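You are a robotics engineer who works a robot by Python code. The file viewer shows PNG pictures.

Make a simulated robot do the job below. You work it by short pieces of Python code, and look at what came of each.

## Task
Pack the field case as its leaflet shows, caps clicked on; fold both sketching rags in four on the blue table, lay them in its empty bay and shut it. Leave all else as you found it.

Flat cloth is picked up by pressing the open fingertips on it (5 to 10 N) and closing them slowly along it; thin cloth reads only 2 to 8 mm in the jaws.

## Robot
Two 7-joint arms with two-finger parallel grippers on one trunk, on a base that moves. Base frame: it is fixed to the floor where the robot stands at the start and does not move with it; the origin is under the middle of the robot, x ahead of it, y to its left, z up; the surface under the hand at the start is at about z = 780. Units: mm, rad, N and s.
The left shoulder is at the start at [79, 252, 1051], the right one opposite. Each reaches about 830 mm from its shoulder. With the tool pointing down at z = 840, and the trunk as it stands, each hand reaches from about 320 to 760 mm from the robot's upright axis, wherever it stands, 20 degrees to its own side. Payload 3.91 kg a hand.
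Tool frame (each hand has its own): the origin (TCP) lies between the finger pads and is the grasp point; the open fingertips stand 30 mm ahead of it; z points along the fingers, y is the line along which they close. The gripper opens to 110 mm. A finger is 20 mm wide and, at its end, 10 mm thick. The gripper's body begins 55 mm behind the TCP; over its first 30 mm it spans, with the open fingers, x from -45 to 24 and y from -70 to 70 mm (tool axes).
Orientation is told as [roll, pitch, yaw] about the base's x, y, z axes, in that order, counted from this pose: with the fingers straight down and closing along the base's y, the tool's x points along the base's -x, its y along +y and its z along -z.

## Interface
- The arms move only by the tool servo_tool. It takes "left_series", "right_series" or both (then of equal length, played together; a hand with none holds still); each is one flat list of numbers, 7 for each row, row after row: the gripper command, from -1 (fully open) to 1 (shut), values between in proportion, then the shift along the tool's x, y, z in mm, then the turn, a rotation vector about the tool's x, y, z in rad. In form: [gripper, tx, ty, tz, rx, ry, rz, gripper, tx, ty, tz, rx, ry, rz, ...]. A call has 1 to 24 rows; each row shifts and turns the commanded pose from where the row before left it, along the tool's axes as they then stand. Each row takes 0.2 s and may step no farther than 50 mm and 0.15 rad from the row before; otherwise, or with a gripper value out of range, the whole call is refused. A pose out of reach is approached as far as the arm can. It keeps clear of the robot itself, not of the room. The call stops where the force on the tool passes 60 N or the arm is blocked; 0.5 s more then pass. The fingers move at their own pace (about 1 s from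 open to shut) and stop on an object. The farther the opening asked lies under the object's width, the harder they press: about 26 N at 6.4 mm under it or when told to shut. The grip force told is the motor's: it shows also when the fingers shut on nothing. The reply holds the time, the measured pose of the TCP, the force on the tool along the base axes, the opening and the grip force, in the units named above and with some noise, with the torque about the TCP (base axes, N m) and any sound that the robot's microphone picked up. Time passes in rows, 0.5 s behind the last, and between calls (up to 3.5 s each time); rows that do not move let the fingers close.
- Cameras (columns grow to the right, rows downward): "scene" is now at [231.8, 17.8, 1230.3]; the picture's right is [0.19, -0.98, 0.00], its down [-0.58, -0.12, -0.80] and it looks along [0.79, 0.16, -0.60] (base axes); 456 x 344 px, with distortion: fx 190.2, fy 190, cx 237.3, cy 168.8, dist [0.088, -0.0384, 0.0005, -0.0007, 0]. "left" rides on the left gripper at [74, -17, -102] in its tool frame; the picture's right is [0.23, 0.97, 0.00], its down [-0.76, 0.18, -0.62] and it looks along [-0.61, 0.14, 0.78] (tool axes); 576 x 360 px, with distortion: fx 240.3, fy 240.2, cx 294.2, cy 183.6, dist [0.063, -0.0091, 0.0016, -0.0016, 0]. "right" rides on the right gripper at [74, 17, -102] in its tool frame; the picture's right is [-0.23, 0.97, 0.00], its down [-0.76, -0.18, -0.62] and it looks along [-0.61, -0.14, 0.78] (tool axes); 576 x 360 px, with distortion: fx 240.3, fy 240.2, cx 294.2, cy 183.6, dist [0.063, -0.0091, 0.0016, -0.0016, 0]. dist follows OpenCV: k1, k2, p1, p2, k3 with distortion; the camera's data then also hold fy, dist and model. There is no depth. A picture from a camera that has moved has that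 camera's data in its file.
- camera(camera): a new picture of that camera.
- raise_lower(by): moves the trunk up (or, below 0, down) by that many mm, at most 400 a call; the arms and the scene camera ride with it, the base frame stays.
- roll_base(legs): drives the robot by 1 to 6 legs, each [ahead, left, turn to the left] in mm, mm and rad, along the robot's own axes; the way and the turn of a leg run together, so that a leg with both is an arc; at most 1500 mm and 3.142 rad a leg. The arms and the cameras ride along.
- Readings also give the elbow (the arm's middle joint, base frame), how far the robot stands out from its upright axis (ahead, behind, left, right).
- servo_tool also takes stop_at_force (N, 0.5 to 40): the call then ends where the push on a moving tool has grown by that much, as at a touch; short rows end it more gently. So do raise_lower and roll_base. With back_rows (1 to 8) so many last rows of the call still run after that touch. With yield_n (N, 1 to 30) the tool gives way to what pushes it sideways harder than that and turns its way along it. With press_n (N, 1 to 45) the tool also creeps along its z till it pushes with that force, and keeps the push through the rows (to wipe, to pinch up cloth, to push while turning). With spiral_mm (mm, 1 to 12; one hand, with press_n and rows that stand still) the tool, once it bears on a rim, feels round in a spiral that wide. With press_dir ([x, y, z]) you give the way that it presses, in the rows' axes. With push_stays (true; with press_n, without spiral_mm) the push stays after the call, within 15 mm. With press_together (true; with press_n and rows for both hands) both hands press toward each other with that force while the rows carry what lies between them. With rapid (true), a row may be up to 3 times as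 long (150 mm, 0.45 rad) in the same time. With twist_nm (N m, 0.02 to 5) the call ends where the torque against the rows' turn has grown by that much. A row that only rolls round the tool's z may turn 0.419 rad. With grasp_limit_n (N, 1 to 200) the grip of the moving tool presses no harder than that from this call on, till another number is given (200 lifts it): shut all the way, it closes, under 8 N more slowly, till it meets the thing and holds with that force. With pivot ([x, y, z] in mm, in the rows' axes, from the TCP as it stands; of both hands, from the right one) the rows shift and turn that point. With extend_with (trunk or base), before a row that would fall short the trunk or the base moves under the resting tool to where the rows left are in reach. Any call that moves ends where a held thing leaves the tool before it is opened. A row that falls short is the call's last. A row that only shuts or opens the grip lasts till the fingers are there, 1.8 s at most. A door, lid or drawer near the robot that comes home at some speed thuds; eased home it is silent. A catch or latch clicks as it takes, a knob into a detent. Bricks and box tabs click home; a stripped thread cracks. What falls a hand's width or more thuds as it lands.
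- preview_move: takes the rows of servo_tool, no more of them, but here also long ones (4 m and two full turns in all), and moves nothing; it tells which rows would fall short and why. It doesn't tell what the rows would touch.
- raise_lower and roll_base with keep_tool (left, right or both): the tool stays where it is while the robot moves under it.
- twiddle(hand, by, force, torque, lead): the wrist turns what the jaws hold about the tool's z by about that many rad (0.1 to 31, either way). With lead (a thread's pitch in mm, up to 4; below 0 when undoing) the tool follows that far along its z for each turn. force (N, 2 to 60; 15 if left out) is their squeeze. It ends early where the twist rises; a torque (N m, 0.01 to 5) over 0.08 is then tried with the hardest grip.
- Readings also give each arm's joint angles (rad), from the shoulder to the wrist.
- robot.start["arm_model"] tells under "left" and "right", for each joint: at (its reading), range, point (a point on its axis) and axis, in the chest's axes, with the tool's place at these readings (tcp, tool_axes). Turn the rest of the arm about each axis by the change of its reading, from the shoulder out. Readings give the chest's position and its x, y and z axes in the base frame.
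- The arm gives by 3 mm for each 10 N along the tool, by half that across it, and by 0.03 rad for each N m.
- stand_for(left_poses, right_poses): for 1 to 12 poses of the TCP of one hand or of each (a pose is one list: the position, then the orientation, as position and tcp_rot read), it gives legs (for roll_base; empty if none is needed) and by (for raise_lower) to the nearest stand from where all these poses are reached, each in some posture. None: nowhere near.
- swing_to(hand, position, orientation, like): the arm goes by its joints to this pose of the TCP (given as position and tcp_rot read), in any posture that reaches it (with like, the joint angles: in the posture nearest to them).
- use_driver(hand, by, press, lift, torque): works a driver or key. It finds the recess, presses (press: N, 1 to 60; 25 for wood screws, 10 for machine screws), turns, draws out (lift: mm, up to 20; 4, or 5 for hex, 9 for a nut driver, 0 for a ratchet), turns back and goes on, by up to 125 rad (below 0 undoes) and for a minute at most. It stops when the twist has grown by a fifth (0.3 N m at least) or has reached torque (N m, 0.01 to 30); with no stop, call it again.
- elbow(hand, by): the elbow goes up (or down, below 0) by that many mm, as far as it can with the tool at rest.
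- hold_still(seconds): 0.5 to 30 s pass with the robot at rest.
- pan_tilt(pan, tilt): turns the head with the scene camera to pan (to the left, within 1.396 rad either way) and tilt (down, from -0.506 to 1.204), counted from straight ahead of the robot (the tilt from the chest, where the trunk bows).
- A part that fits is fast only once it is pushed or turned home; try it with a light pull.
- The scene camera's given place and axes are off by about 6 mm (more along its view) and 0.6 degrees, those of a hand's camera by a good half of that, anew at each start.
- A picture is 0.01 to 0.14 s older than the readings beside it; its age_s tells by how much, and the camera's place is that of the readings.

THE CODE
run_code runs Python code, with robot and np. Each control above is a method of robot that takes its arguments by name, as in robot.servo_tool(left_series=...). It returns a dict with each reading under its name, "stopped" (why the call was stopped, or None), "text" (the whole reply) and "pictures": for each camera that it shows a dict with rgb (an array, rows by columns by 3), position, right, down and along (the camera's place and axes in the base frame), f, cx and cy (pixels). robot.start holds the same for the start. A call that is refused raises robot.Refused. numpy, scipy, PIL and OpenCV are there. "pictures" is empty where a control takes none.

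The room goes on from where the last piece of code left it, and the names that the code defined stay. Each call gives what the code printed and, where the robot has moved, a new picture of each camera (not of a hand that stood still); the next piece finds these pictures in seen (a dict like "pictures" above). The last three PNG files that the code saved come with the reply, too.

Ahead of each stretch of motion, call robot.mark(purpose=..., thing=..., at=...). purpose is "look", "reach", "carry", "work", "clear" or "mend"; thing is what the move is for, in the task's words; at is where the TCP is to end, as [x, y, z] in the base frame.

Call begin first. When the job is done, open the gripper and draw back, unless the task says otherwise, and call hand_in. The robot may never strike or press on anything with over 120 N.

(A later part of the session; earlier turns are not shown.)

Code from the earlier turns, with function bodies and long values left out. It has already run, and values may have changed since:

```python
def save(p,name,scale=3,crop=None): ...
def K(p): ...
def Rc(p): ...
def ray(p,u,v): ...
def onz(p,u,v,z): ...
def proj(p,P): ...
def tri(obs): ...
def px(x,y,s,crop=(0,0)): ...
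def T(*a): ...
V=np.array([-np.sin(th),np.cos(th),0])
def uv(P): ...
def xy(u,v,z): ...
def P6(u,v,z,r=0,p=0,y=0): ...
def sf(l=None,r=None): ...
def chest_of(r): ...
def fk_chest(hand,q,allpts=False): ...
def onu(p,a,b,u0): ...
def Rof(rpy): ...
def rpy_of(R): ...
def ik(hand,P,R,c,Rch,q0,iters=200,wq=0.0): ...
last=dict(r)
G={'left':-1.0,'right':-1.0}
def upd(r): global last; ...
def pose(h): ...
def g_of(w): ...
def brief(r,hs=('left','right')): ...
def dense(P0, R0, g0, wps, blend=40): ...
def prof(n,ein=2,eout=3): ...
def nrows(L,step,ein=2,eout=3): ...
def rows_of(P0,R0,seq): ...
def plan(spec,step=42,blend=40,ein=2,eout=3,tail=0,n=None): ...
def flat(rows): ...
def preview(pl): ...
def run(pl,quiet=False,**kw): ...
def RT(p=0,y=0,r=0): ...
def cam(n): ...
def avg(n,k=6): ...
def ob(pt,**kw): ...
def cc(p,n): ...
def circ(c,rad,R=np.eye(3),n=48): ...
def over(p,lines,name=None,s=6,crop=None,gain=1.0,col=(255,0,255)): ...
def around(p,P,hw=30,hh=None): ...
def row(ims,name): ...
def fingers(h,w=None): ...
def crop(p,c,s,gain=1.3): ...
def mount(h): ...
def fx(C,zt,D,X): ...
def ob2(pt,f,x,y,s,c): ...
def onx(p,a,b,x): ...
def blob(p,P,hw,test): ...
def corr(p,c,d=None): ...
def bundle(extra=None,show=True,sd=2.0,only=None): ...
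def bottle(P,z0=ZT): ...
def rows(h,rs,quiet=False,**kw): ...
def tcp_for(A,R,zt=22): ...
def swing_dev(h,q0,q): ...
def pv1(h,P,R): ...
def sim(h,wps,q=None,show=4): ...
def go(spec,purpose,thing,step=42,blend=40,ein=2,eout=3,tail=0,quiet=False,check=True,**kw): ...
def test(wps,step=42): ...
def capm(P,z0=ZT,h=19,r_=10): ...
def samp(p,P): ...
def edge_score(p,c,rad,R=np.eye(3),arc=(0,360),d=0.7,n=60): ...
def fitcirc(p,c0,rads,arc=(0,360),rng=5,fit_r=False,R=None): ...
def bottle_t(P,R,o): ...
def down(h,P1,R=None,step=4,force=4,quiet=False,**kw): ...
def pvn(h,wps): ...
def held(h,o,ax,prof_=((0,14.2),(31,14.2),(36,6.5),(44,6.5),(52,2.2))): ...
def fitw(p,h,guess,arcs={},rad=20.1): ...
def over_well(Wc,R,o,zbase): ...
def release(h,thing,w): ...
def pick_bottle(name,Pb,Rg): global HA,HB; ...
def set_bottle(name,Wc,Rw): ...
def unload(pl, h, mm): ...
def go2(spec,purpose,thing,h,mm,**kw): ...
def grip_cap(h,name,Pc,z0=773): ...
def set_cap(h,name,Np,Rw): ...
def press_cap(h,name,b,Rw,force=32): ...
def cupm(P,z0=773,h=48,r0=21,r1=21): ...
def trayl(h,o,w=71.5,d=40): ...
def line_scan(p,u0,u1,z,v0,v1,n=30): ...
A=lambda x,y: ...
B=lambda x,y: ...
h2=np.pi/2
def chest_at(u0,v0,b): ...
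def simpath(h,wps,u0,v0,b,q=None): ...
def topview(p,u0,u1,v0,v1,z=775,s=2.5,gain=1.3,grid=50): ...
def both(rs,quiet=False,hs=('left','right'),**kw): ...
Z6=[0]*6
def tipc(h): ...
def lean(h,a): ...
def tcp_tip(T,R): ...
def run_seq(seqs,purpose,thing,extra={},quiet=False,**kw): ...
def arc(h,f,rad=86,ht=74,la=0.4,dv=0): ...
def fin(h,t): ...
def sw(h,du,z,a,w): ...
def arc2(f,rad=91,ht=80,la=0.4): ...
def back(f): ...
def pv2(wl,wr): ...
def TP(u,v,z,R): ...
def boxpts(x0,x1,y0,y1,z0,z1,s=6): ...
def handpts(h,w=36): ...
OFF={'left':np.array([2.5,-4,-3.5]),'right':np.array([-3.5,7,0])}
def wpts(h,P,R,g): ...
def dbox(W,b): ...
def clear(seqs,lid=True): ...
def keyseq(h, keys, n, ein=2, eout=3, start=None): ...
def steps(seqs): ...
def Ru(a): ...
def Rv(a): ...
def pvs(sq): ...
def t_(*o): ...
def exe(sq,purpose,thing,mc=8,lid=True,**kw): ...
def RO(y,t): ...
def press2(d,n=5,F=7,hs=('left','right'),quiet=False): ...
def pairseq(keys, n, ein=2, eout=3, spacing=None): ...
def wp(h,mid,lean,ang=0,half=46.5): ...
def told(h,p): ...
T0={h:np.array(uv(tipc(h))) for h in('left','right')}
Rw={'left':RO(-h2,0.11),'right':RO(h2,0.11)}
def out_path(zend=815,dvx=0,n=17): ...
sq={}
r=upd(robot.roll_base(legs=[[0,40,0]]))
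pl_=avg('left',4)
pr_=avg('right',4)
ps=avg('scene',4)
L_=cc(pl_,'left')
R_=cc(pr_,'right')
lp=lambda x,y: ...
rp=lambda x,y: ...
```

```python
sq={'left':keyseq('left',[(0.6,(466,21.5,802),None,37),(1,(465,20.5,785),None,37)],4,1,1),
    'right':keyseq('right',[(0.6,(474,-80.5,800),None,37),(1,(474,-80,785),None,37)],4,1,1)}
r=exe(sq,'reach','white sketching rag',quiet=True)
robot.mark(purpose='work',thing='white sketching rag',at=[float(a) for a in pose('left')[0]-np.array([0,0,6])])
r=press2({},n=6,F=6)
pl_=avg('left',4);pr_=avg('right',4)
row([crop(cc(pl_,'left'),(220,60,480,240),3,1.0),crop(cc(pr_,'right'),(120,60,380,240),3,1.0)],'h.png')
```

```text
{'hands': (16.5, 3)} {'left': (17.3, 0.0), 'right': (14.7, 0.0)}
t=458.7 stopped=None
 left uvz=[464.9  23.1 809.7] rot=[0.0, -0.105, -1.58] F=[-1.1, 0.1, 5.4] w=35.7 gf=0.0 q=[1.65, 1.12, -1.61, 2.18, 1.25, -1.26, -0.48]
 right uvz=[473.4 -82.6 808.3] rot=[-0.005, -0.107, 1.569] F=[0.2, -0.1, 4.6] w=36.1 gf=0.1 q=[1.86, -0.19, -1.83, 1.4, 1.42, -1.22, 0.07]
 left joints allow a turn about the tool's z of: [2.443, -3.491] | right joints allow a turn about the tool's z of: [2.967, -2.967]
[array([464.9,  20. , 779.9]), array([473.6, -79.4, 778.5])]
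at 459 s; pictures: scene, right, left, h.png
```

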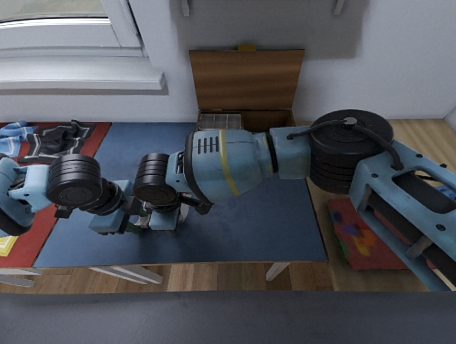

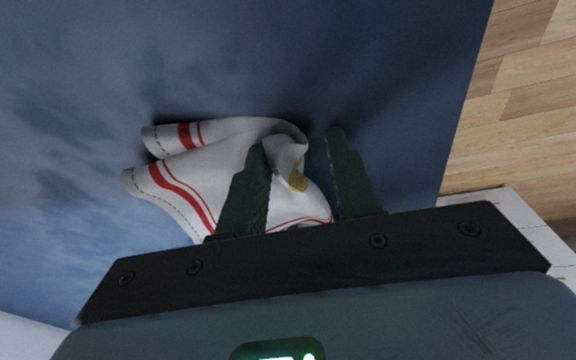

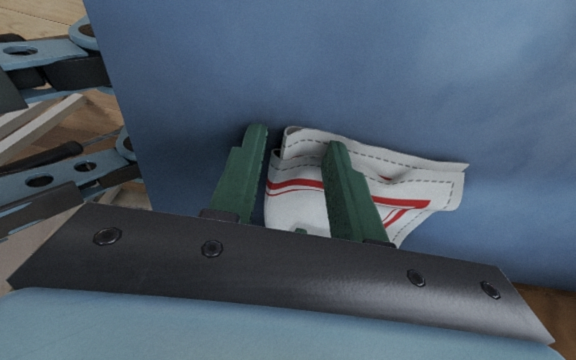

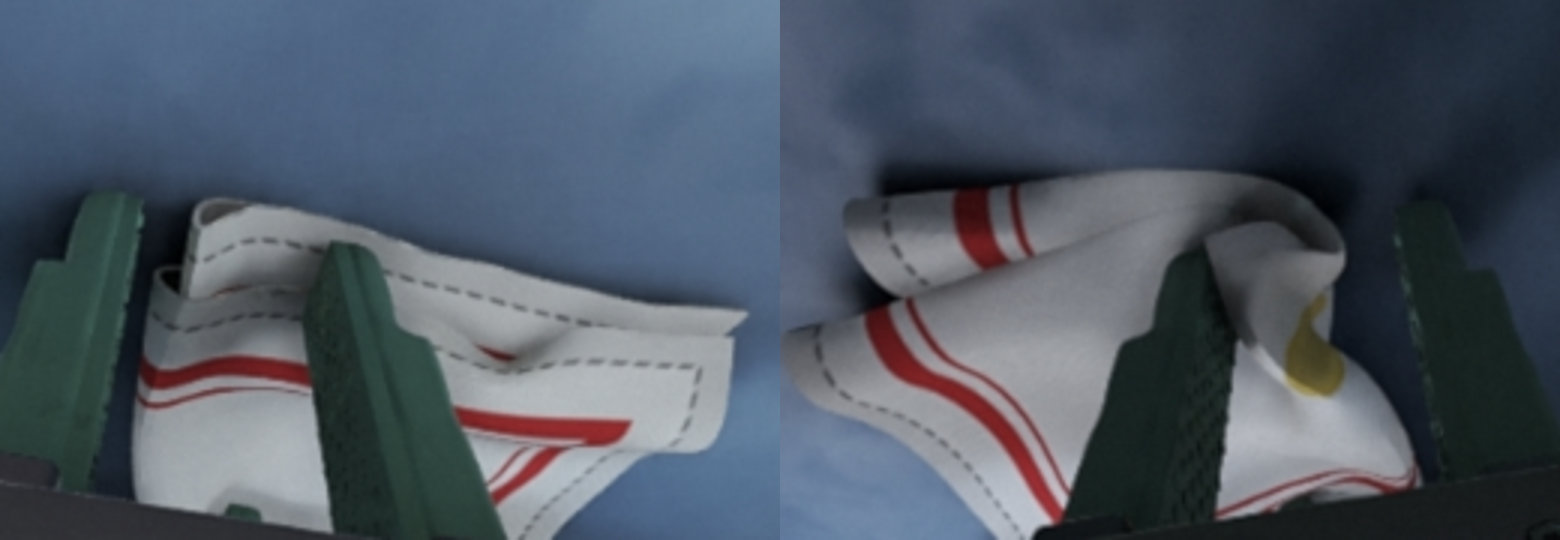

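```python
robot.mark(purpose='work',thing='white sketching rag',at=[float(a) for a in pose('left')[0]])
r=both([[g_of(w)]+Z6 for w in(30,24,18,12,6)]+[[1]+Z6],press_n=6)
pl_=avg('left',4);pr_=avg('right',4)
row([crop(cc(pl_,'left'),(220,60,480,240),3,1.0),crop(cc(pr_,'right'),(120,60,380,240),3,1.0)],'h.png')
```

```text
t=466.5 stopped=None
 left uvz=[465.1  22.5 809.8] rot=[0.002, -0.103, -1.578] F=[-0.9, 0.1, 6.8] w=6.5 gf=8.5 q=[1.64, 1.12, -1.6, 2.18, 1.25, -1.27, -0.48]
 right uvz=[473.  -82.3 808.4] rot=[-0.007, -0.108, 1.57] F=[-0.5, 0.4, 5.7] w=9.4 gf=22.1 q=[1.86, -0.19, -1.83, 1.4, 1.42, -1.22, 0.07]
 left joints allow a turn about the tool's z of: [2.443, -3.491] | right joints allow a turn about the tool's z of: [2.967, -2.967]
at 467 s; pictures: scene, right, left, h.png
```

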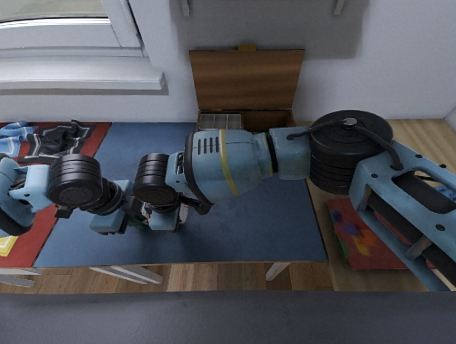

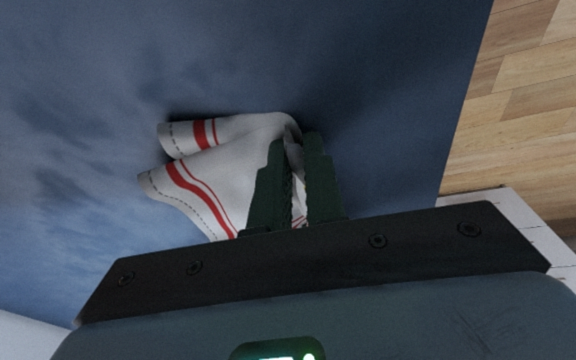

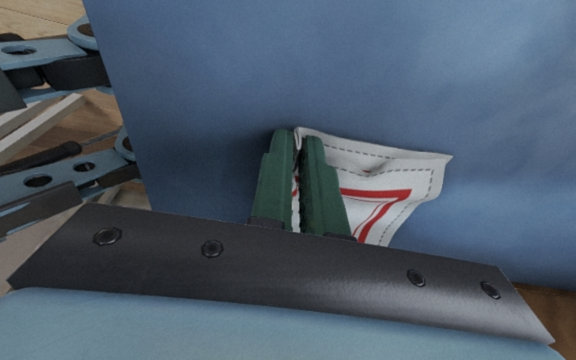

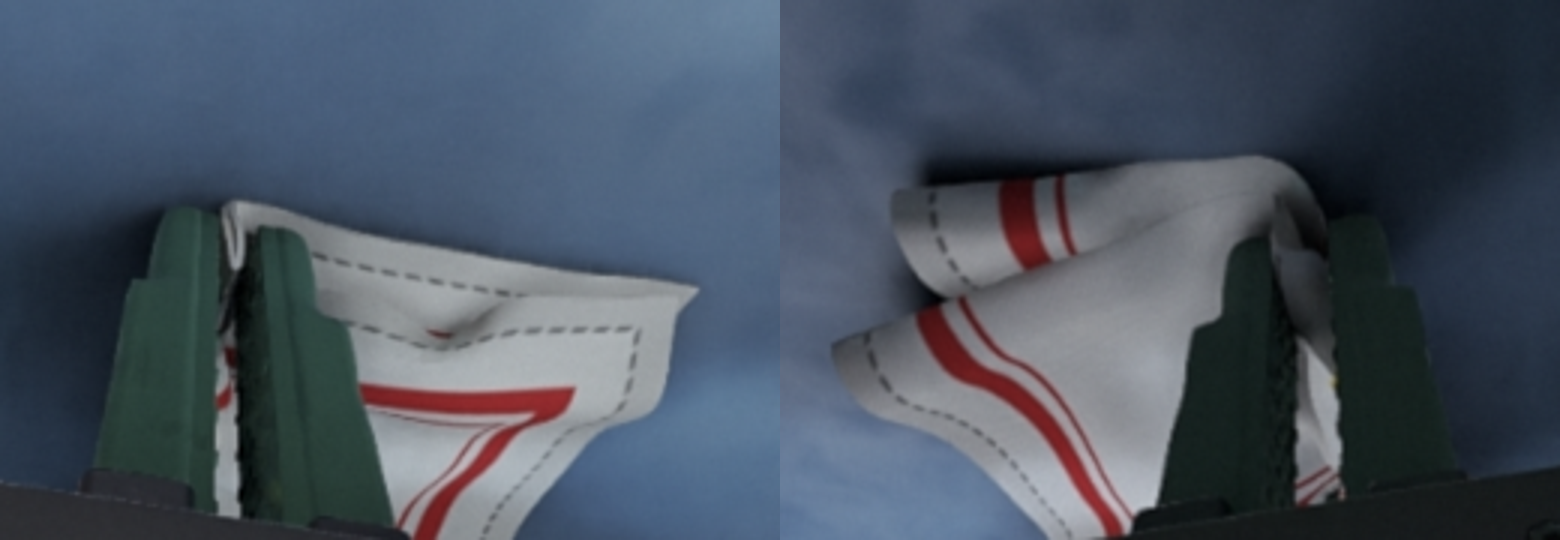

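```python
sq=pairseq([(1,(480,-33,832),0,-0.09)],5,1,1)
r=exe(sq,'carry','white sketching rag',extra={'left':3,'right':3})
pl_=avg('left',3);pr_=avg('right',3)
row([crop(cc(pl_,'left'),(220,60,480,240),3,1.0),crop(cc(pr_,'right'),(120,60,380,240),3,1.0)],'h.png')
```

```text
mid [468.7 -28.3 777.5] half [-1.1 43.7 -1.1] angle 1.595
{'hands': (13.4, 0)} {'left': (13.8, 0.023), 'right': (13.8, 0.023)}
t=467.9 stopped=None
 left uvz=[473.4  18.3 865.2] rot=[0.084, -0.103, -1.585] F=[0.0, -0.5, -0.2] w=6.1 gf=6.6 q=[1.72, 1.15, -1.52, 2.28, 1.28, -1.34, -0.44]
 right uvz=[483.6 -87.9 863.2] rot=[-0.086, -0.108, 1.579] F=[0.2, 0.1, -0.3] w=8.4 gf=19.0 q=[1.96, -0.16, -1.77, 1.51, 1.41, -1.29, 0.13]
 left joints allow a turn about the tool's z of: [2.618, -3.491] | right joints allow a turn about the tool's z of: [3.142, -3.142]
at 468 s; pictures: scene, right, left, h.png
```

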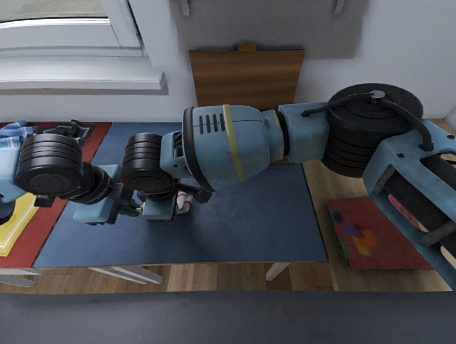

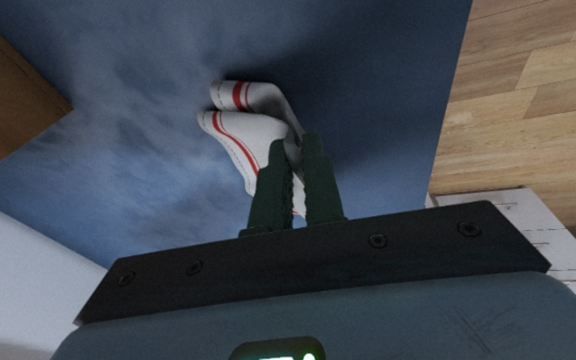

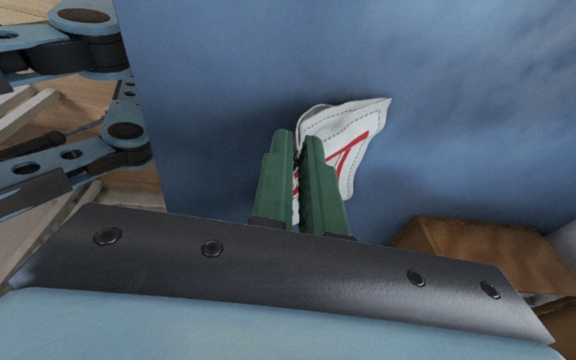

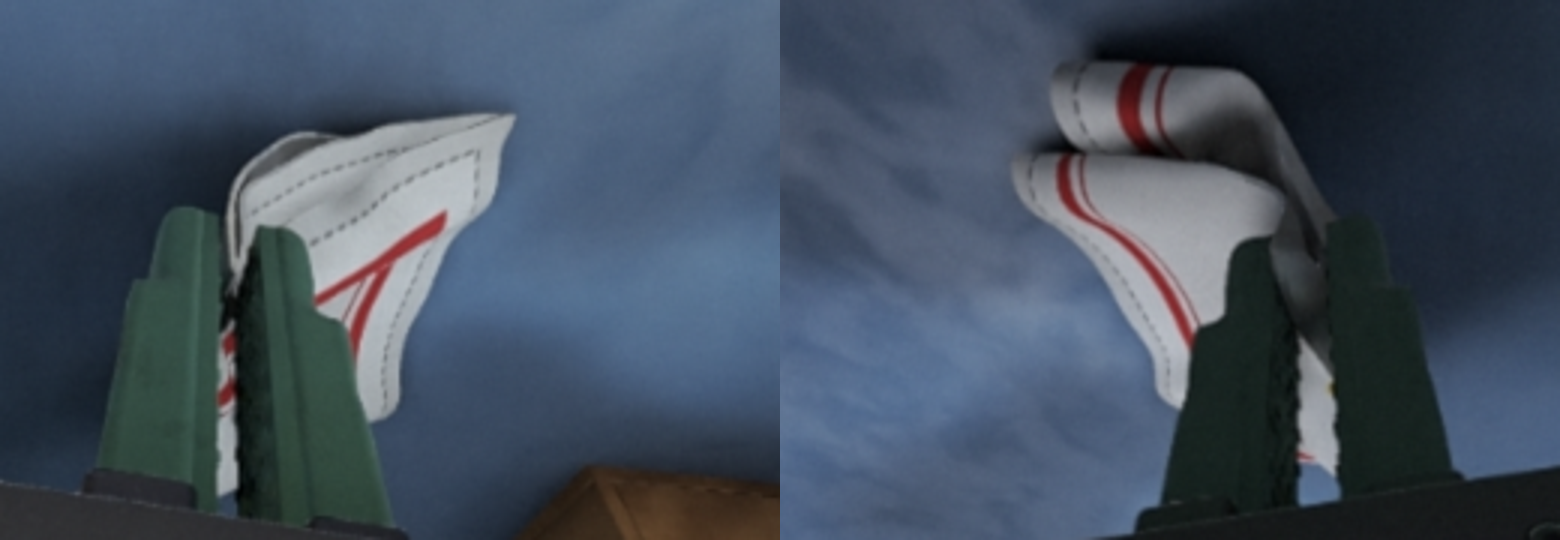

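```python
keys=[(0.17,(505,-60,925),0,-0.18),(0.42,(570,-240,972),-0.01,-0.38),(0.58,(642,-328,978),-0.02,-0.51),(0.70,(708,-340,970),-0.024,-0.58),(0.85,(772,-340,932),-0.024,-0.60),(1,(818,-340,905),-0.024,-0.55)]
sq=pairseq(keys,22,2,3)
r=exe(sq,'carry','white sketching rag')
pl_=avg('left',3);pr_=avg('right',3);ps=avg('scene',4)
row([crop(cc(pl_,'left'),(120,20,440,260),2.5,1.6),crop(cc(pr_,'right'),(160,20,480,260),2.5,1.6)],'h.png')
crop(cc(ps,'scene'),(190,70,340,190),6,1.5).save('s.png')
```

```text
mid [480.5 -33.2 832.7] half [-2.1 44.4 -0.8] angle 1.619
{'rightw': (52.0, 21, 'right'), 'back': (46.4, 21, 'right'), 'leftpart': (40.3, 21, 'left'), 'shelf': (32.7, 17, 'right'), 'lid': (28.8, 21, 'right'), 'hands': (15.4, 0)} {'left': (47.4, 0.055), 'right': (47.4, 0.055)}
t=472.9 stopped=None
 left uvz=[ 796.7 -288.4  933. ] rot=[0.642, -0.068, -1.66] F=[-0.3, 0.6, 0.2] w=4.2 gf=26.2 q=[1.91, -0.07, -1.53, 0.86, 0.96, -1.08, -0.58]
 right uvz=[ 802.1 -394.4  932. ] rot=[-0.642, -0.096, 1.607] F=[-0.1, -0.3, -0.4] w=3.8 gf=25.2 q=[2.06, 0.45, -1.8, 1.27, 1.17, -0.89, -0.55]
 left joints allow a turn about the tool's z of: [2.443, -2.618] | right joints allow a turn about the tool's z of: [4.538, -2.443]
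at 473 s; pictures: scene, right, left, h.png, s.png
```

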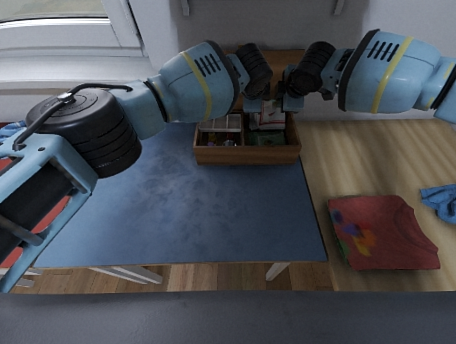

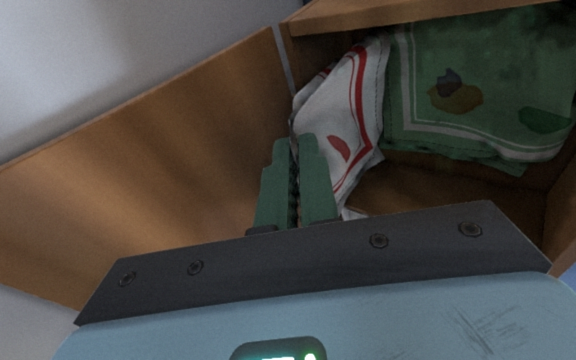

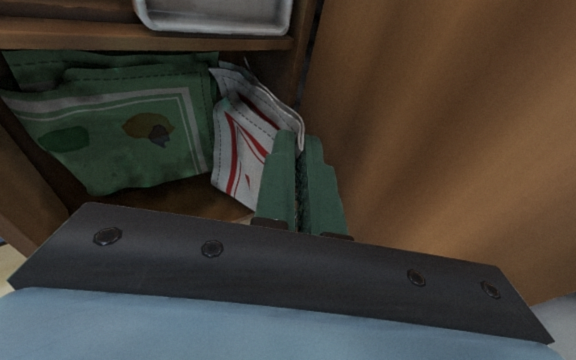

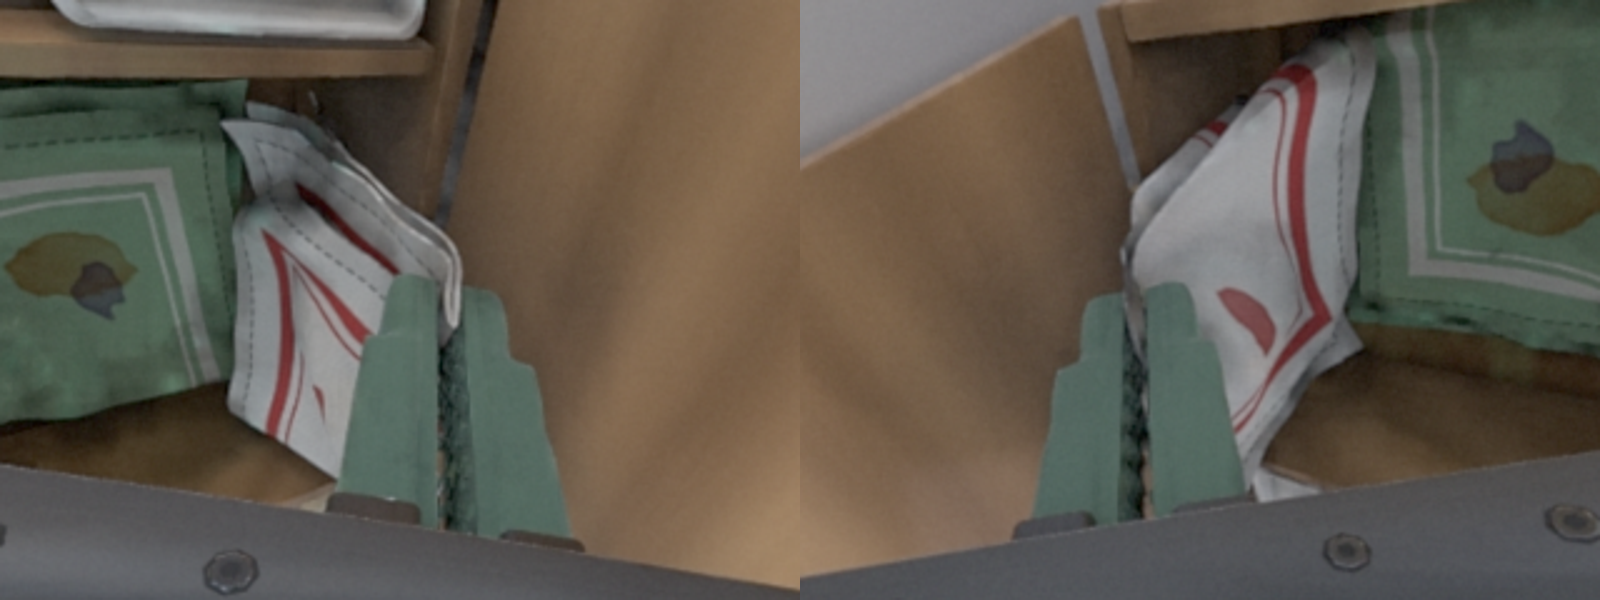

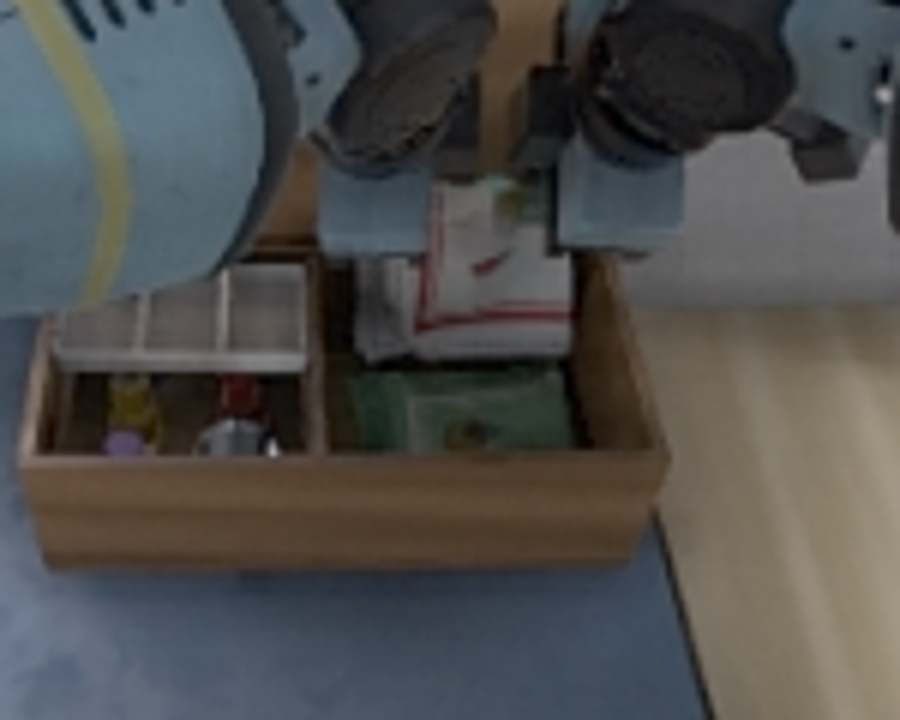

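```python
S=cc(ps,'scene');L_=cc(pl_,'left');R_=cc(pr_,'right')
sp=lambda x,y:(S,190+x/6,70+y/6);lp=lambda x,y:(L_,120+x/2.5,20+y/2.5);rp=lambda x,y:(R_,160+(x-800)/2.5,20+y/2.5)
print('white inner corner',t_(sp(368,361),lp(222,124)),t_(lp(222,124),rp(1362,348)))
print('white near right corner',t_(sp(568,355),lp(230,408)),t_(sp(568,355),rp(1372,40)))
print('green far left',t_(sp(352,376),lp(245,82)))
row([topview(L_,660,860,-450,-250,787,3.5,1.7),topview(R_,660,860,-450,-250,787,3.5,1.7)],'t.png')
```

```text
white inner corner (array([ 808.4, -296.3,  797.4]), [1.5, 1.5]) (array([ 807.4, -294.6,  797.7]), [0.0, 0.0])
white near right corner (array([ 802.4, -417.7,  806. ]), [1.3, 1.3]) (array([ 801.1, -417.7,  808.8]), [0.1, 0.1])
green far left (array([ 825.8, -290.9,  770.9]), [1.5, 1.5])
at 473 s; pictures: t.png
```

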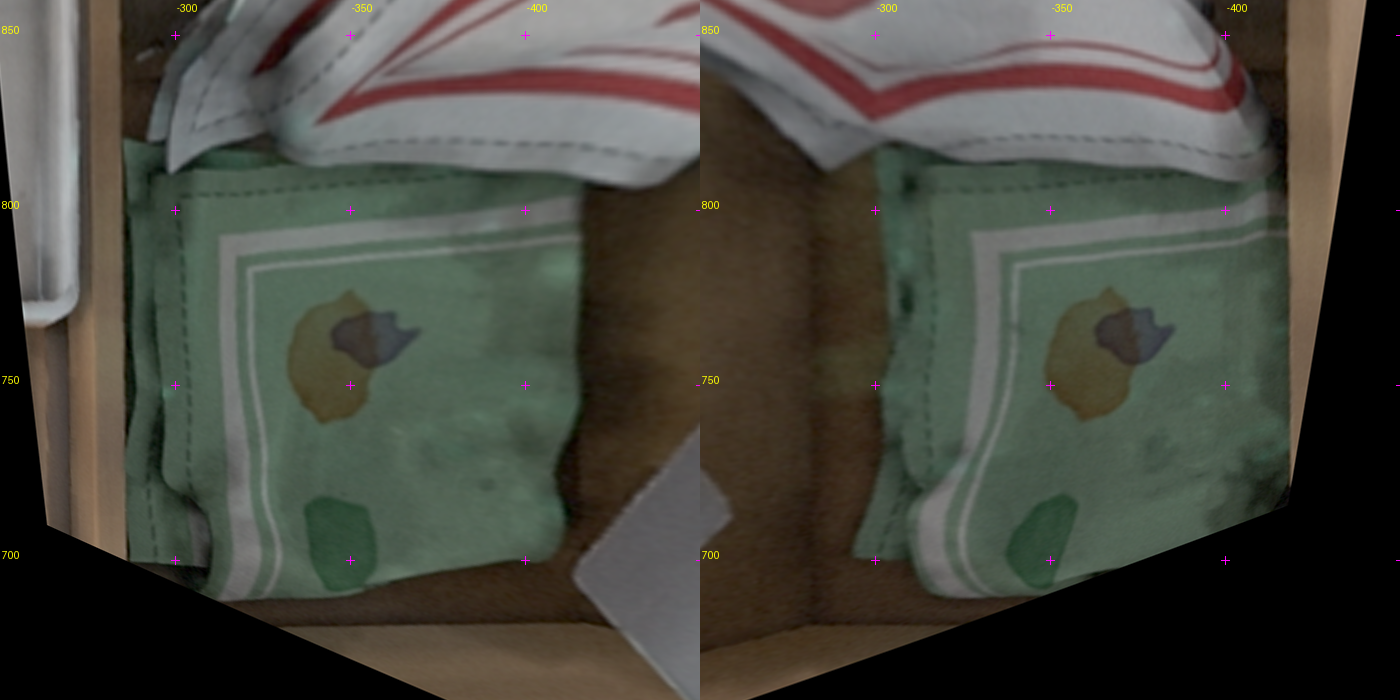

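```python
keys=[(0.12,(823,-338,894),0,0.02),(0.32,(805,-337,879),0,0.10),(0.64,(764,-337,839),0,0.29),(1,(721,-337,802),0,0.50)]
sq=pairseq(keys,12,1,3)
r=exe(sq,'carry','white sketching rag',mc=7)
pl_=avg('left',3);pr_=avg('right',3)
row([crop(cc(pl_,'left'),(160,60,480,260),2.5,1.8),crop(cc(pr_,'right'),(120,60,440,260),2.5,1.8)],'h.png')
```

```text
mid [ 816.7 -340.1  906.8] half [ 0.2 44.4 -1.3] angle 1.566
{'front': (15.1, 11, 'right'), 'rightw': (25.9, 11, 'right'), 'back': (31.1, 3, 'left'), 'leftpart': (7.3, 11, 'left'), 'shelf': (47.7, 0, 'right'), 'floor': (17.0, 11, 'left'), 'lid': (22.3, 1, 'left'), 'hands': (14.0, 9)} {'left': (17.4, 0.063), 'right': (17.4, 0.063)}
t=475.7 stopped=None
 left uvz=[ 714.  -285.9  834.7] rot=[0.142, -0.107, -1.618] F=[0.1, 0.4, 0.5] w=4.2 gf=26.6 q=[1.78, -0.11, -1.46, 0.74, 1.26, -1.3, -0.75]
 right uvz=[ 721.  -391.6  833.6] rot=[-0.146, -0.107, 1.56] F=[0.5, 0.1, 1.5] w=4.0 gf=26.1 q=[1.94, 0.41, -1.8, 1.18, 1.56, -1.12, -0.76]
 left joints allow a turn about the tool's z of: [2.269, -2.618] | right joints allow a turn about the tool's z of: [3.665, -2.094]
at 476 s; pictures: scene, right, left, h.png
```

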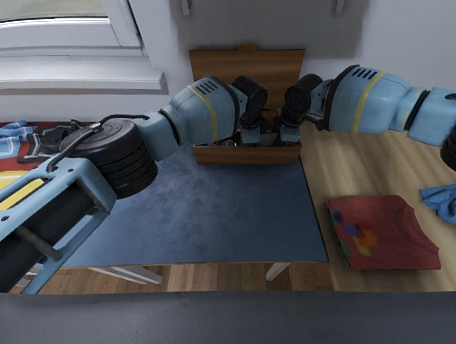

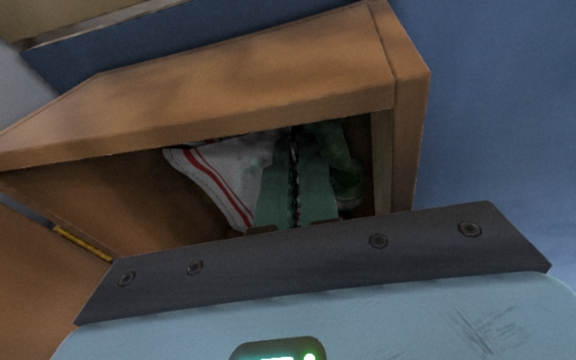

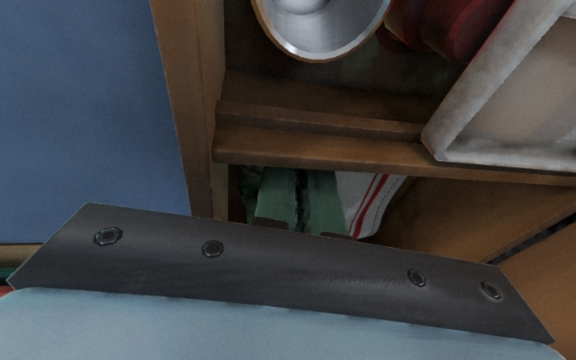

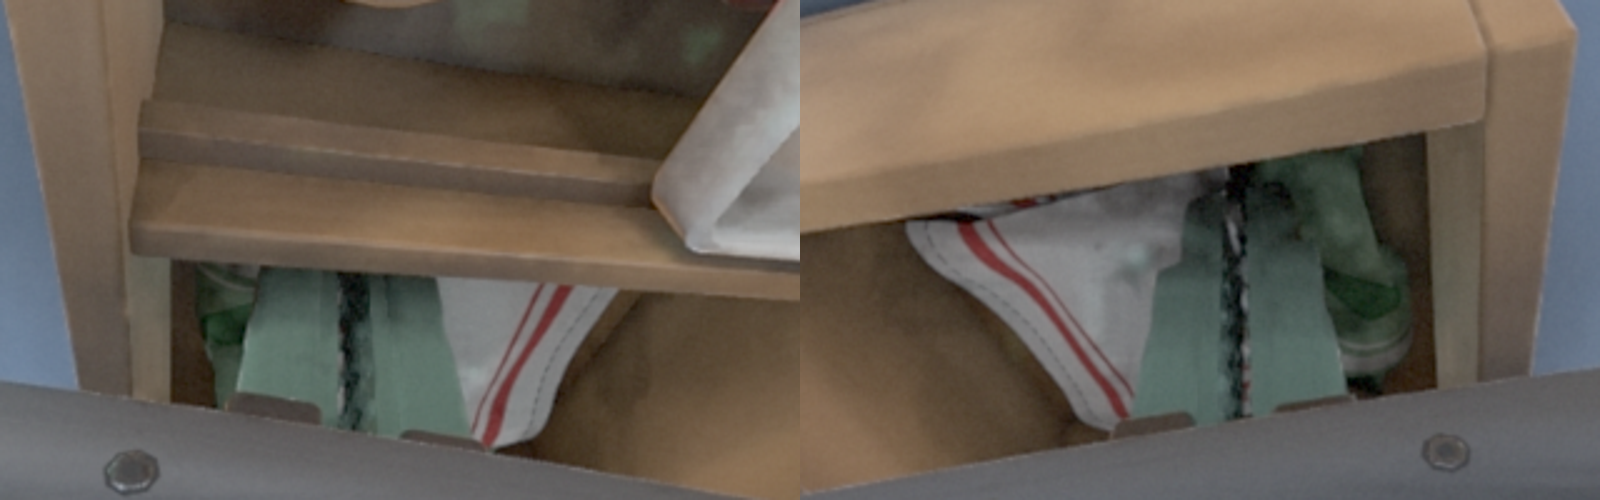

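```python
robot.mark(purpose='clear',thing='white sketching rag',at=[float(a) for a in pose('left')[0]+np.array([0,0,110])])
r=both([[g_of(20)]+Z6],quiet=True)
sq={}
for h,dv in(('left',22),('right',-4)):
    t=np.array(uv(tipc(h)));R0=pose(h)[1]
    sq[h]=keyseq(h,[(0.5,(t[0]+2,t[1],t[2]+60),Rv(-0.05)@R0,20),(1,(t[0]+8,t[1]+dv,t[2]+118),Rv(-0.28)@R0,20)],7,2,2)
r=exe(sq,'clear','white sketching rag',mc=6)
pl_=avg('left',4);pr_=avg('right',4);ps=avg('scene',4)
S=cc(ps,'scene');L_=cc(pl_,'left');R_=cc(pr_,'right')
row([crop(L_,(200,20,520,260),2.5,1.7),crop(R_,(80,20,400,260),2.5,1.7)],'h.png')
row([topview(L_,660,860,-450,-250,797,3.5,1.7),topview(R_,660,860,-450,-250,797,3.5,1.7)],'t.png')
```

```text
{'front': (7.8, 0, 'left'), 'rightw': (31.2, 0, 'right'), 'leftpart': (8.5, 0, 'left'), 'shelf': (11.2, 6, 'right'), 'floor': (24.7, 0, 'left'), 'hands': (15.5, 0)} {'left': (24.0, 0.092), 'right': (23.8, 0.092)}
t=478.2 stopped=None
 left uvz=[ 714.9 -264.1  950.3] rot=[0.419, -0.089, -1.643] F=[-0.2, 0.4, 0.2] w=20.2 gf=0.0 q=[1.93, 0.12, -1.47, 1.25, 1.12, -1.35, -0.47]
 right uvz=[ 720.7 -395.8  949.2] rot=[-0.42, -0.103, 1.589] F=[-0.2, 0.0, -0.3] w=19.9 gf=0.0 q=[2.14, 0.56, -1.78, 1.53, 1.36, -1.1, -0.52]
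 left joints allow a turn about the tool's z of: [2.618, -4.014] | right joints allow a turn about the tool's z of: [3.665, -2.443]
at 478 s; pictures: scene, right, left, h.png, t.png
```

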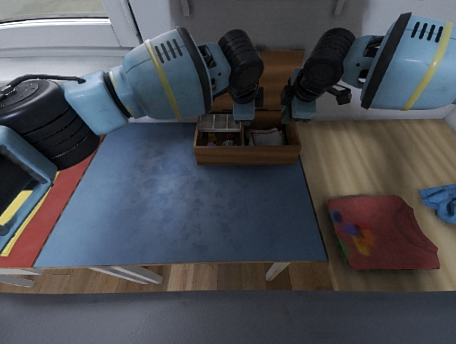

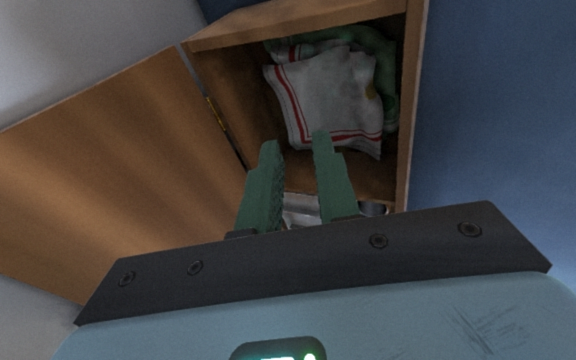

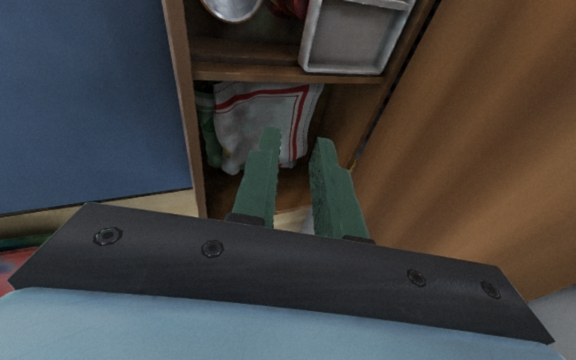

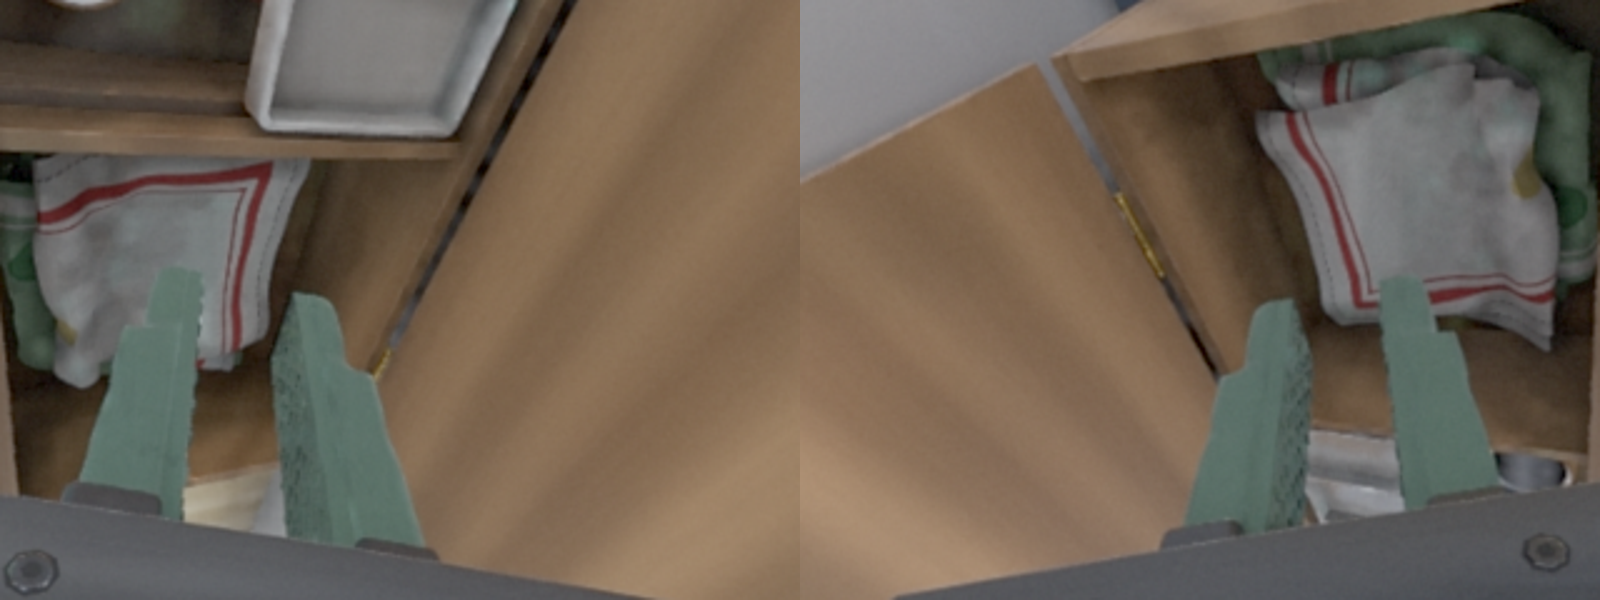

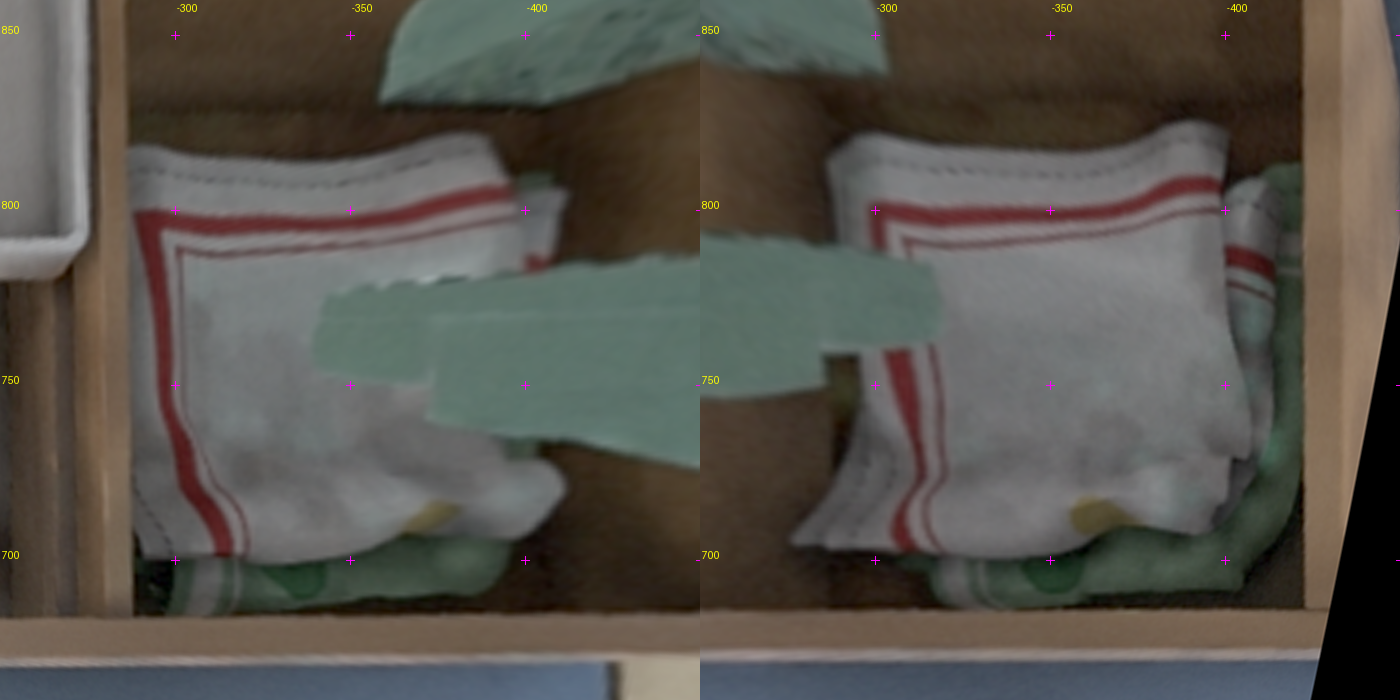

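```python
crop(L_,(150,0,450,130),4,1.6).save('l.png')
Rl=lambda a:Rv(-a)@RO(h2,0)
tl=np.array(uv(tipc('left')));tr=np.array(uv(tipc('right')))
sq={'left':keyseq('left',[(0.45,(650,-150,935),Rv(-0.6)@RO(-h2,0.08),28),(1,(560,-20,950),Rv(-0.8)@RO(-h2,0.05),40)],12,2,3),
    'right':keyseq('right',[(0.35,(735,-372,950),Rv(-0.78)@RO(h2,0.06),28),(0.7,(770,-318,1010),Rl(1.10),42),(1,(822,-283,1042),Rl(1.25),50)],12,2,3)}
print(clear(sq),steps(sq),pvs(sq))
qr=np.array(last['right_joint angles'])
W=lambda t,a:(tcp_tip(xy(*t),Rl(a)),Rl(a))
print(simpath('right',[W((770,-318,1010),1.1),W((822,-283,1042),1.25),W((895,-283,1035),1.25),W((800,-283,1035),1.25),W((720,-283,980),1.25),W((680,-283,900),1.25),W((670,-283,865),1.25),W((670,-283,865),1.5)],84,-244,86,qr))
```

```text
{'front': (np.float64(53.8), 1, 'left'), 'leftpart': (np.float64(51.1), 0, 'left'), 'shelf': (np.float64(14.9), 0, 'right'), 'hands': (np.float64(47.8), 0)} {'left': (np.float64(33.8), np.float64(0.044)), 'right': (np.float64(28.5), np.float64(0.11))} every row is in reach
q2 0.40 q4 1.75 q6 -1.23 e0 | q2 0.26 q4 1.51 q6 -1.16 e0 | q2 0.13 q4 1.12 q6 -0.92 e0 | q2 0.28 q4 1.61 q6 -1.22 e0 | q2 0.31 q4 1.88 q6 -1.46 e0 | q2 0.27 q4 1.91 q6 -1.56 e0 | q2 0.25 q4 1.88 q6 -1.57 e0 | q2 0.19 q4 1.79 q6 -1.71 e0
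at 478 s; pictures: scene, l.png
```

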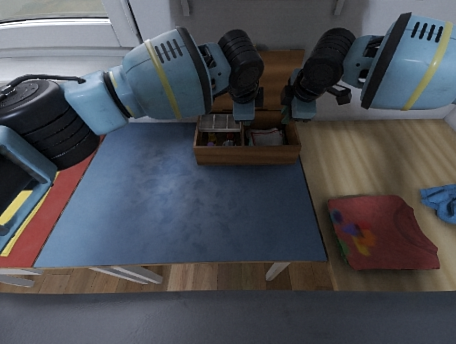

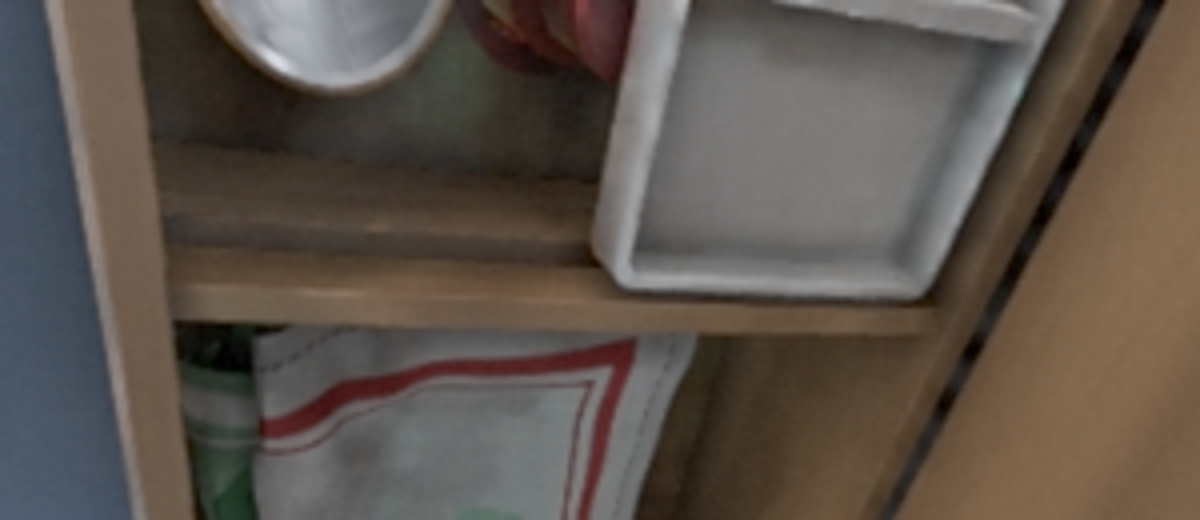

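```python
sq={'right':sq['right'],'left':sq['left']}
r=exe(sq,'reach','lid of the field case')
pl2=avg('left',6);pr2=avg('right',6);ps2=avg('scene',6)
S2=cc(ps2,'scene');L2=cc(pl2,'left');R2=cc(pr2,'right')
crop(R2,(0,0,576,360),2.5,1.4).save('r.png');crop(L2,(0,0,576,360),2.5,1.4).save('l.png')
```

```text
{'front': (53.8, 1, 'left'), 'leftpart': (51.1, 0, 'left'), 'shelf': (14.9, 0, 'right'), 'hands': (47.8, 0)} {'right': (28.5, 0.11), 'left': (33.8, 0.044)}
t=481.1 stopped=None
 right uvz=[ 792.7 -283.1 1051.1] rot=[-1.248, 0.004, 1.573] F=[-0.3, -0.7, -0.9] w=48.9 gf=0.2 q=[2.16, 0.26, -1.83, 1.49, 0.4, -1.15, 0.09]
 left uvz=[537.8 -18.2 971. ] rot=[0.799, -0.037, -1.603] F=[-0.1, 0.6, 0.6] w=39.3 gf=0.2 q=[1.87, 1.08, -1.55, 2.51, 0.64, -1.42, -0.09]
 left joints allow a turn about the tool's z of: [3.316, -4.712] | right joints allow a turn about the tool's z of: [4.189, -3.665]
at 481 s; pictures: scene, right, left, r.png, l.png
```

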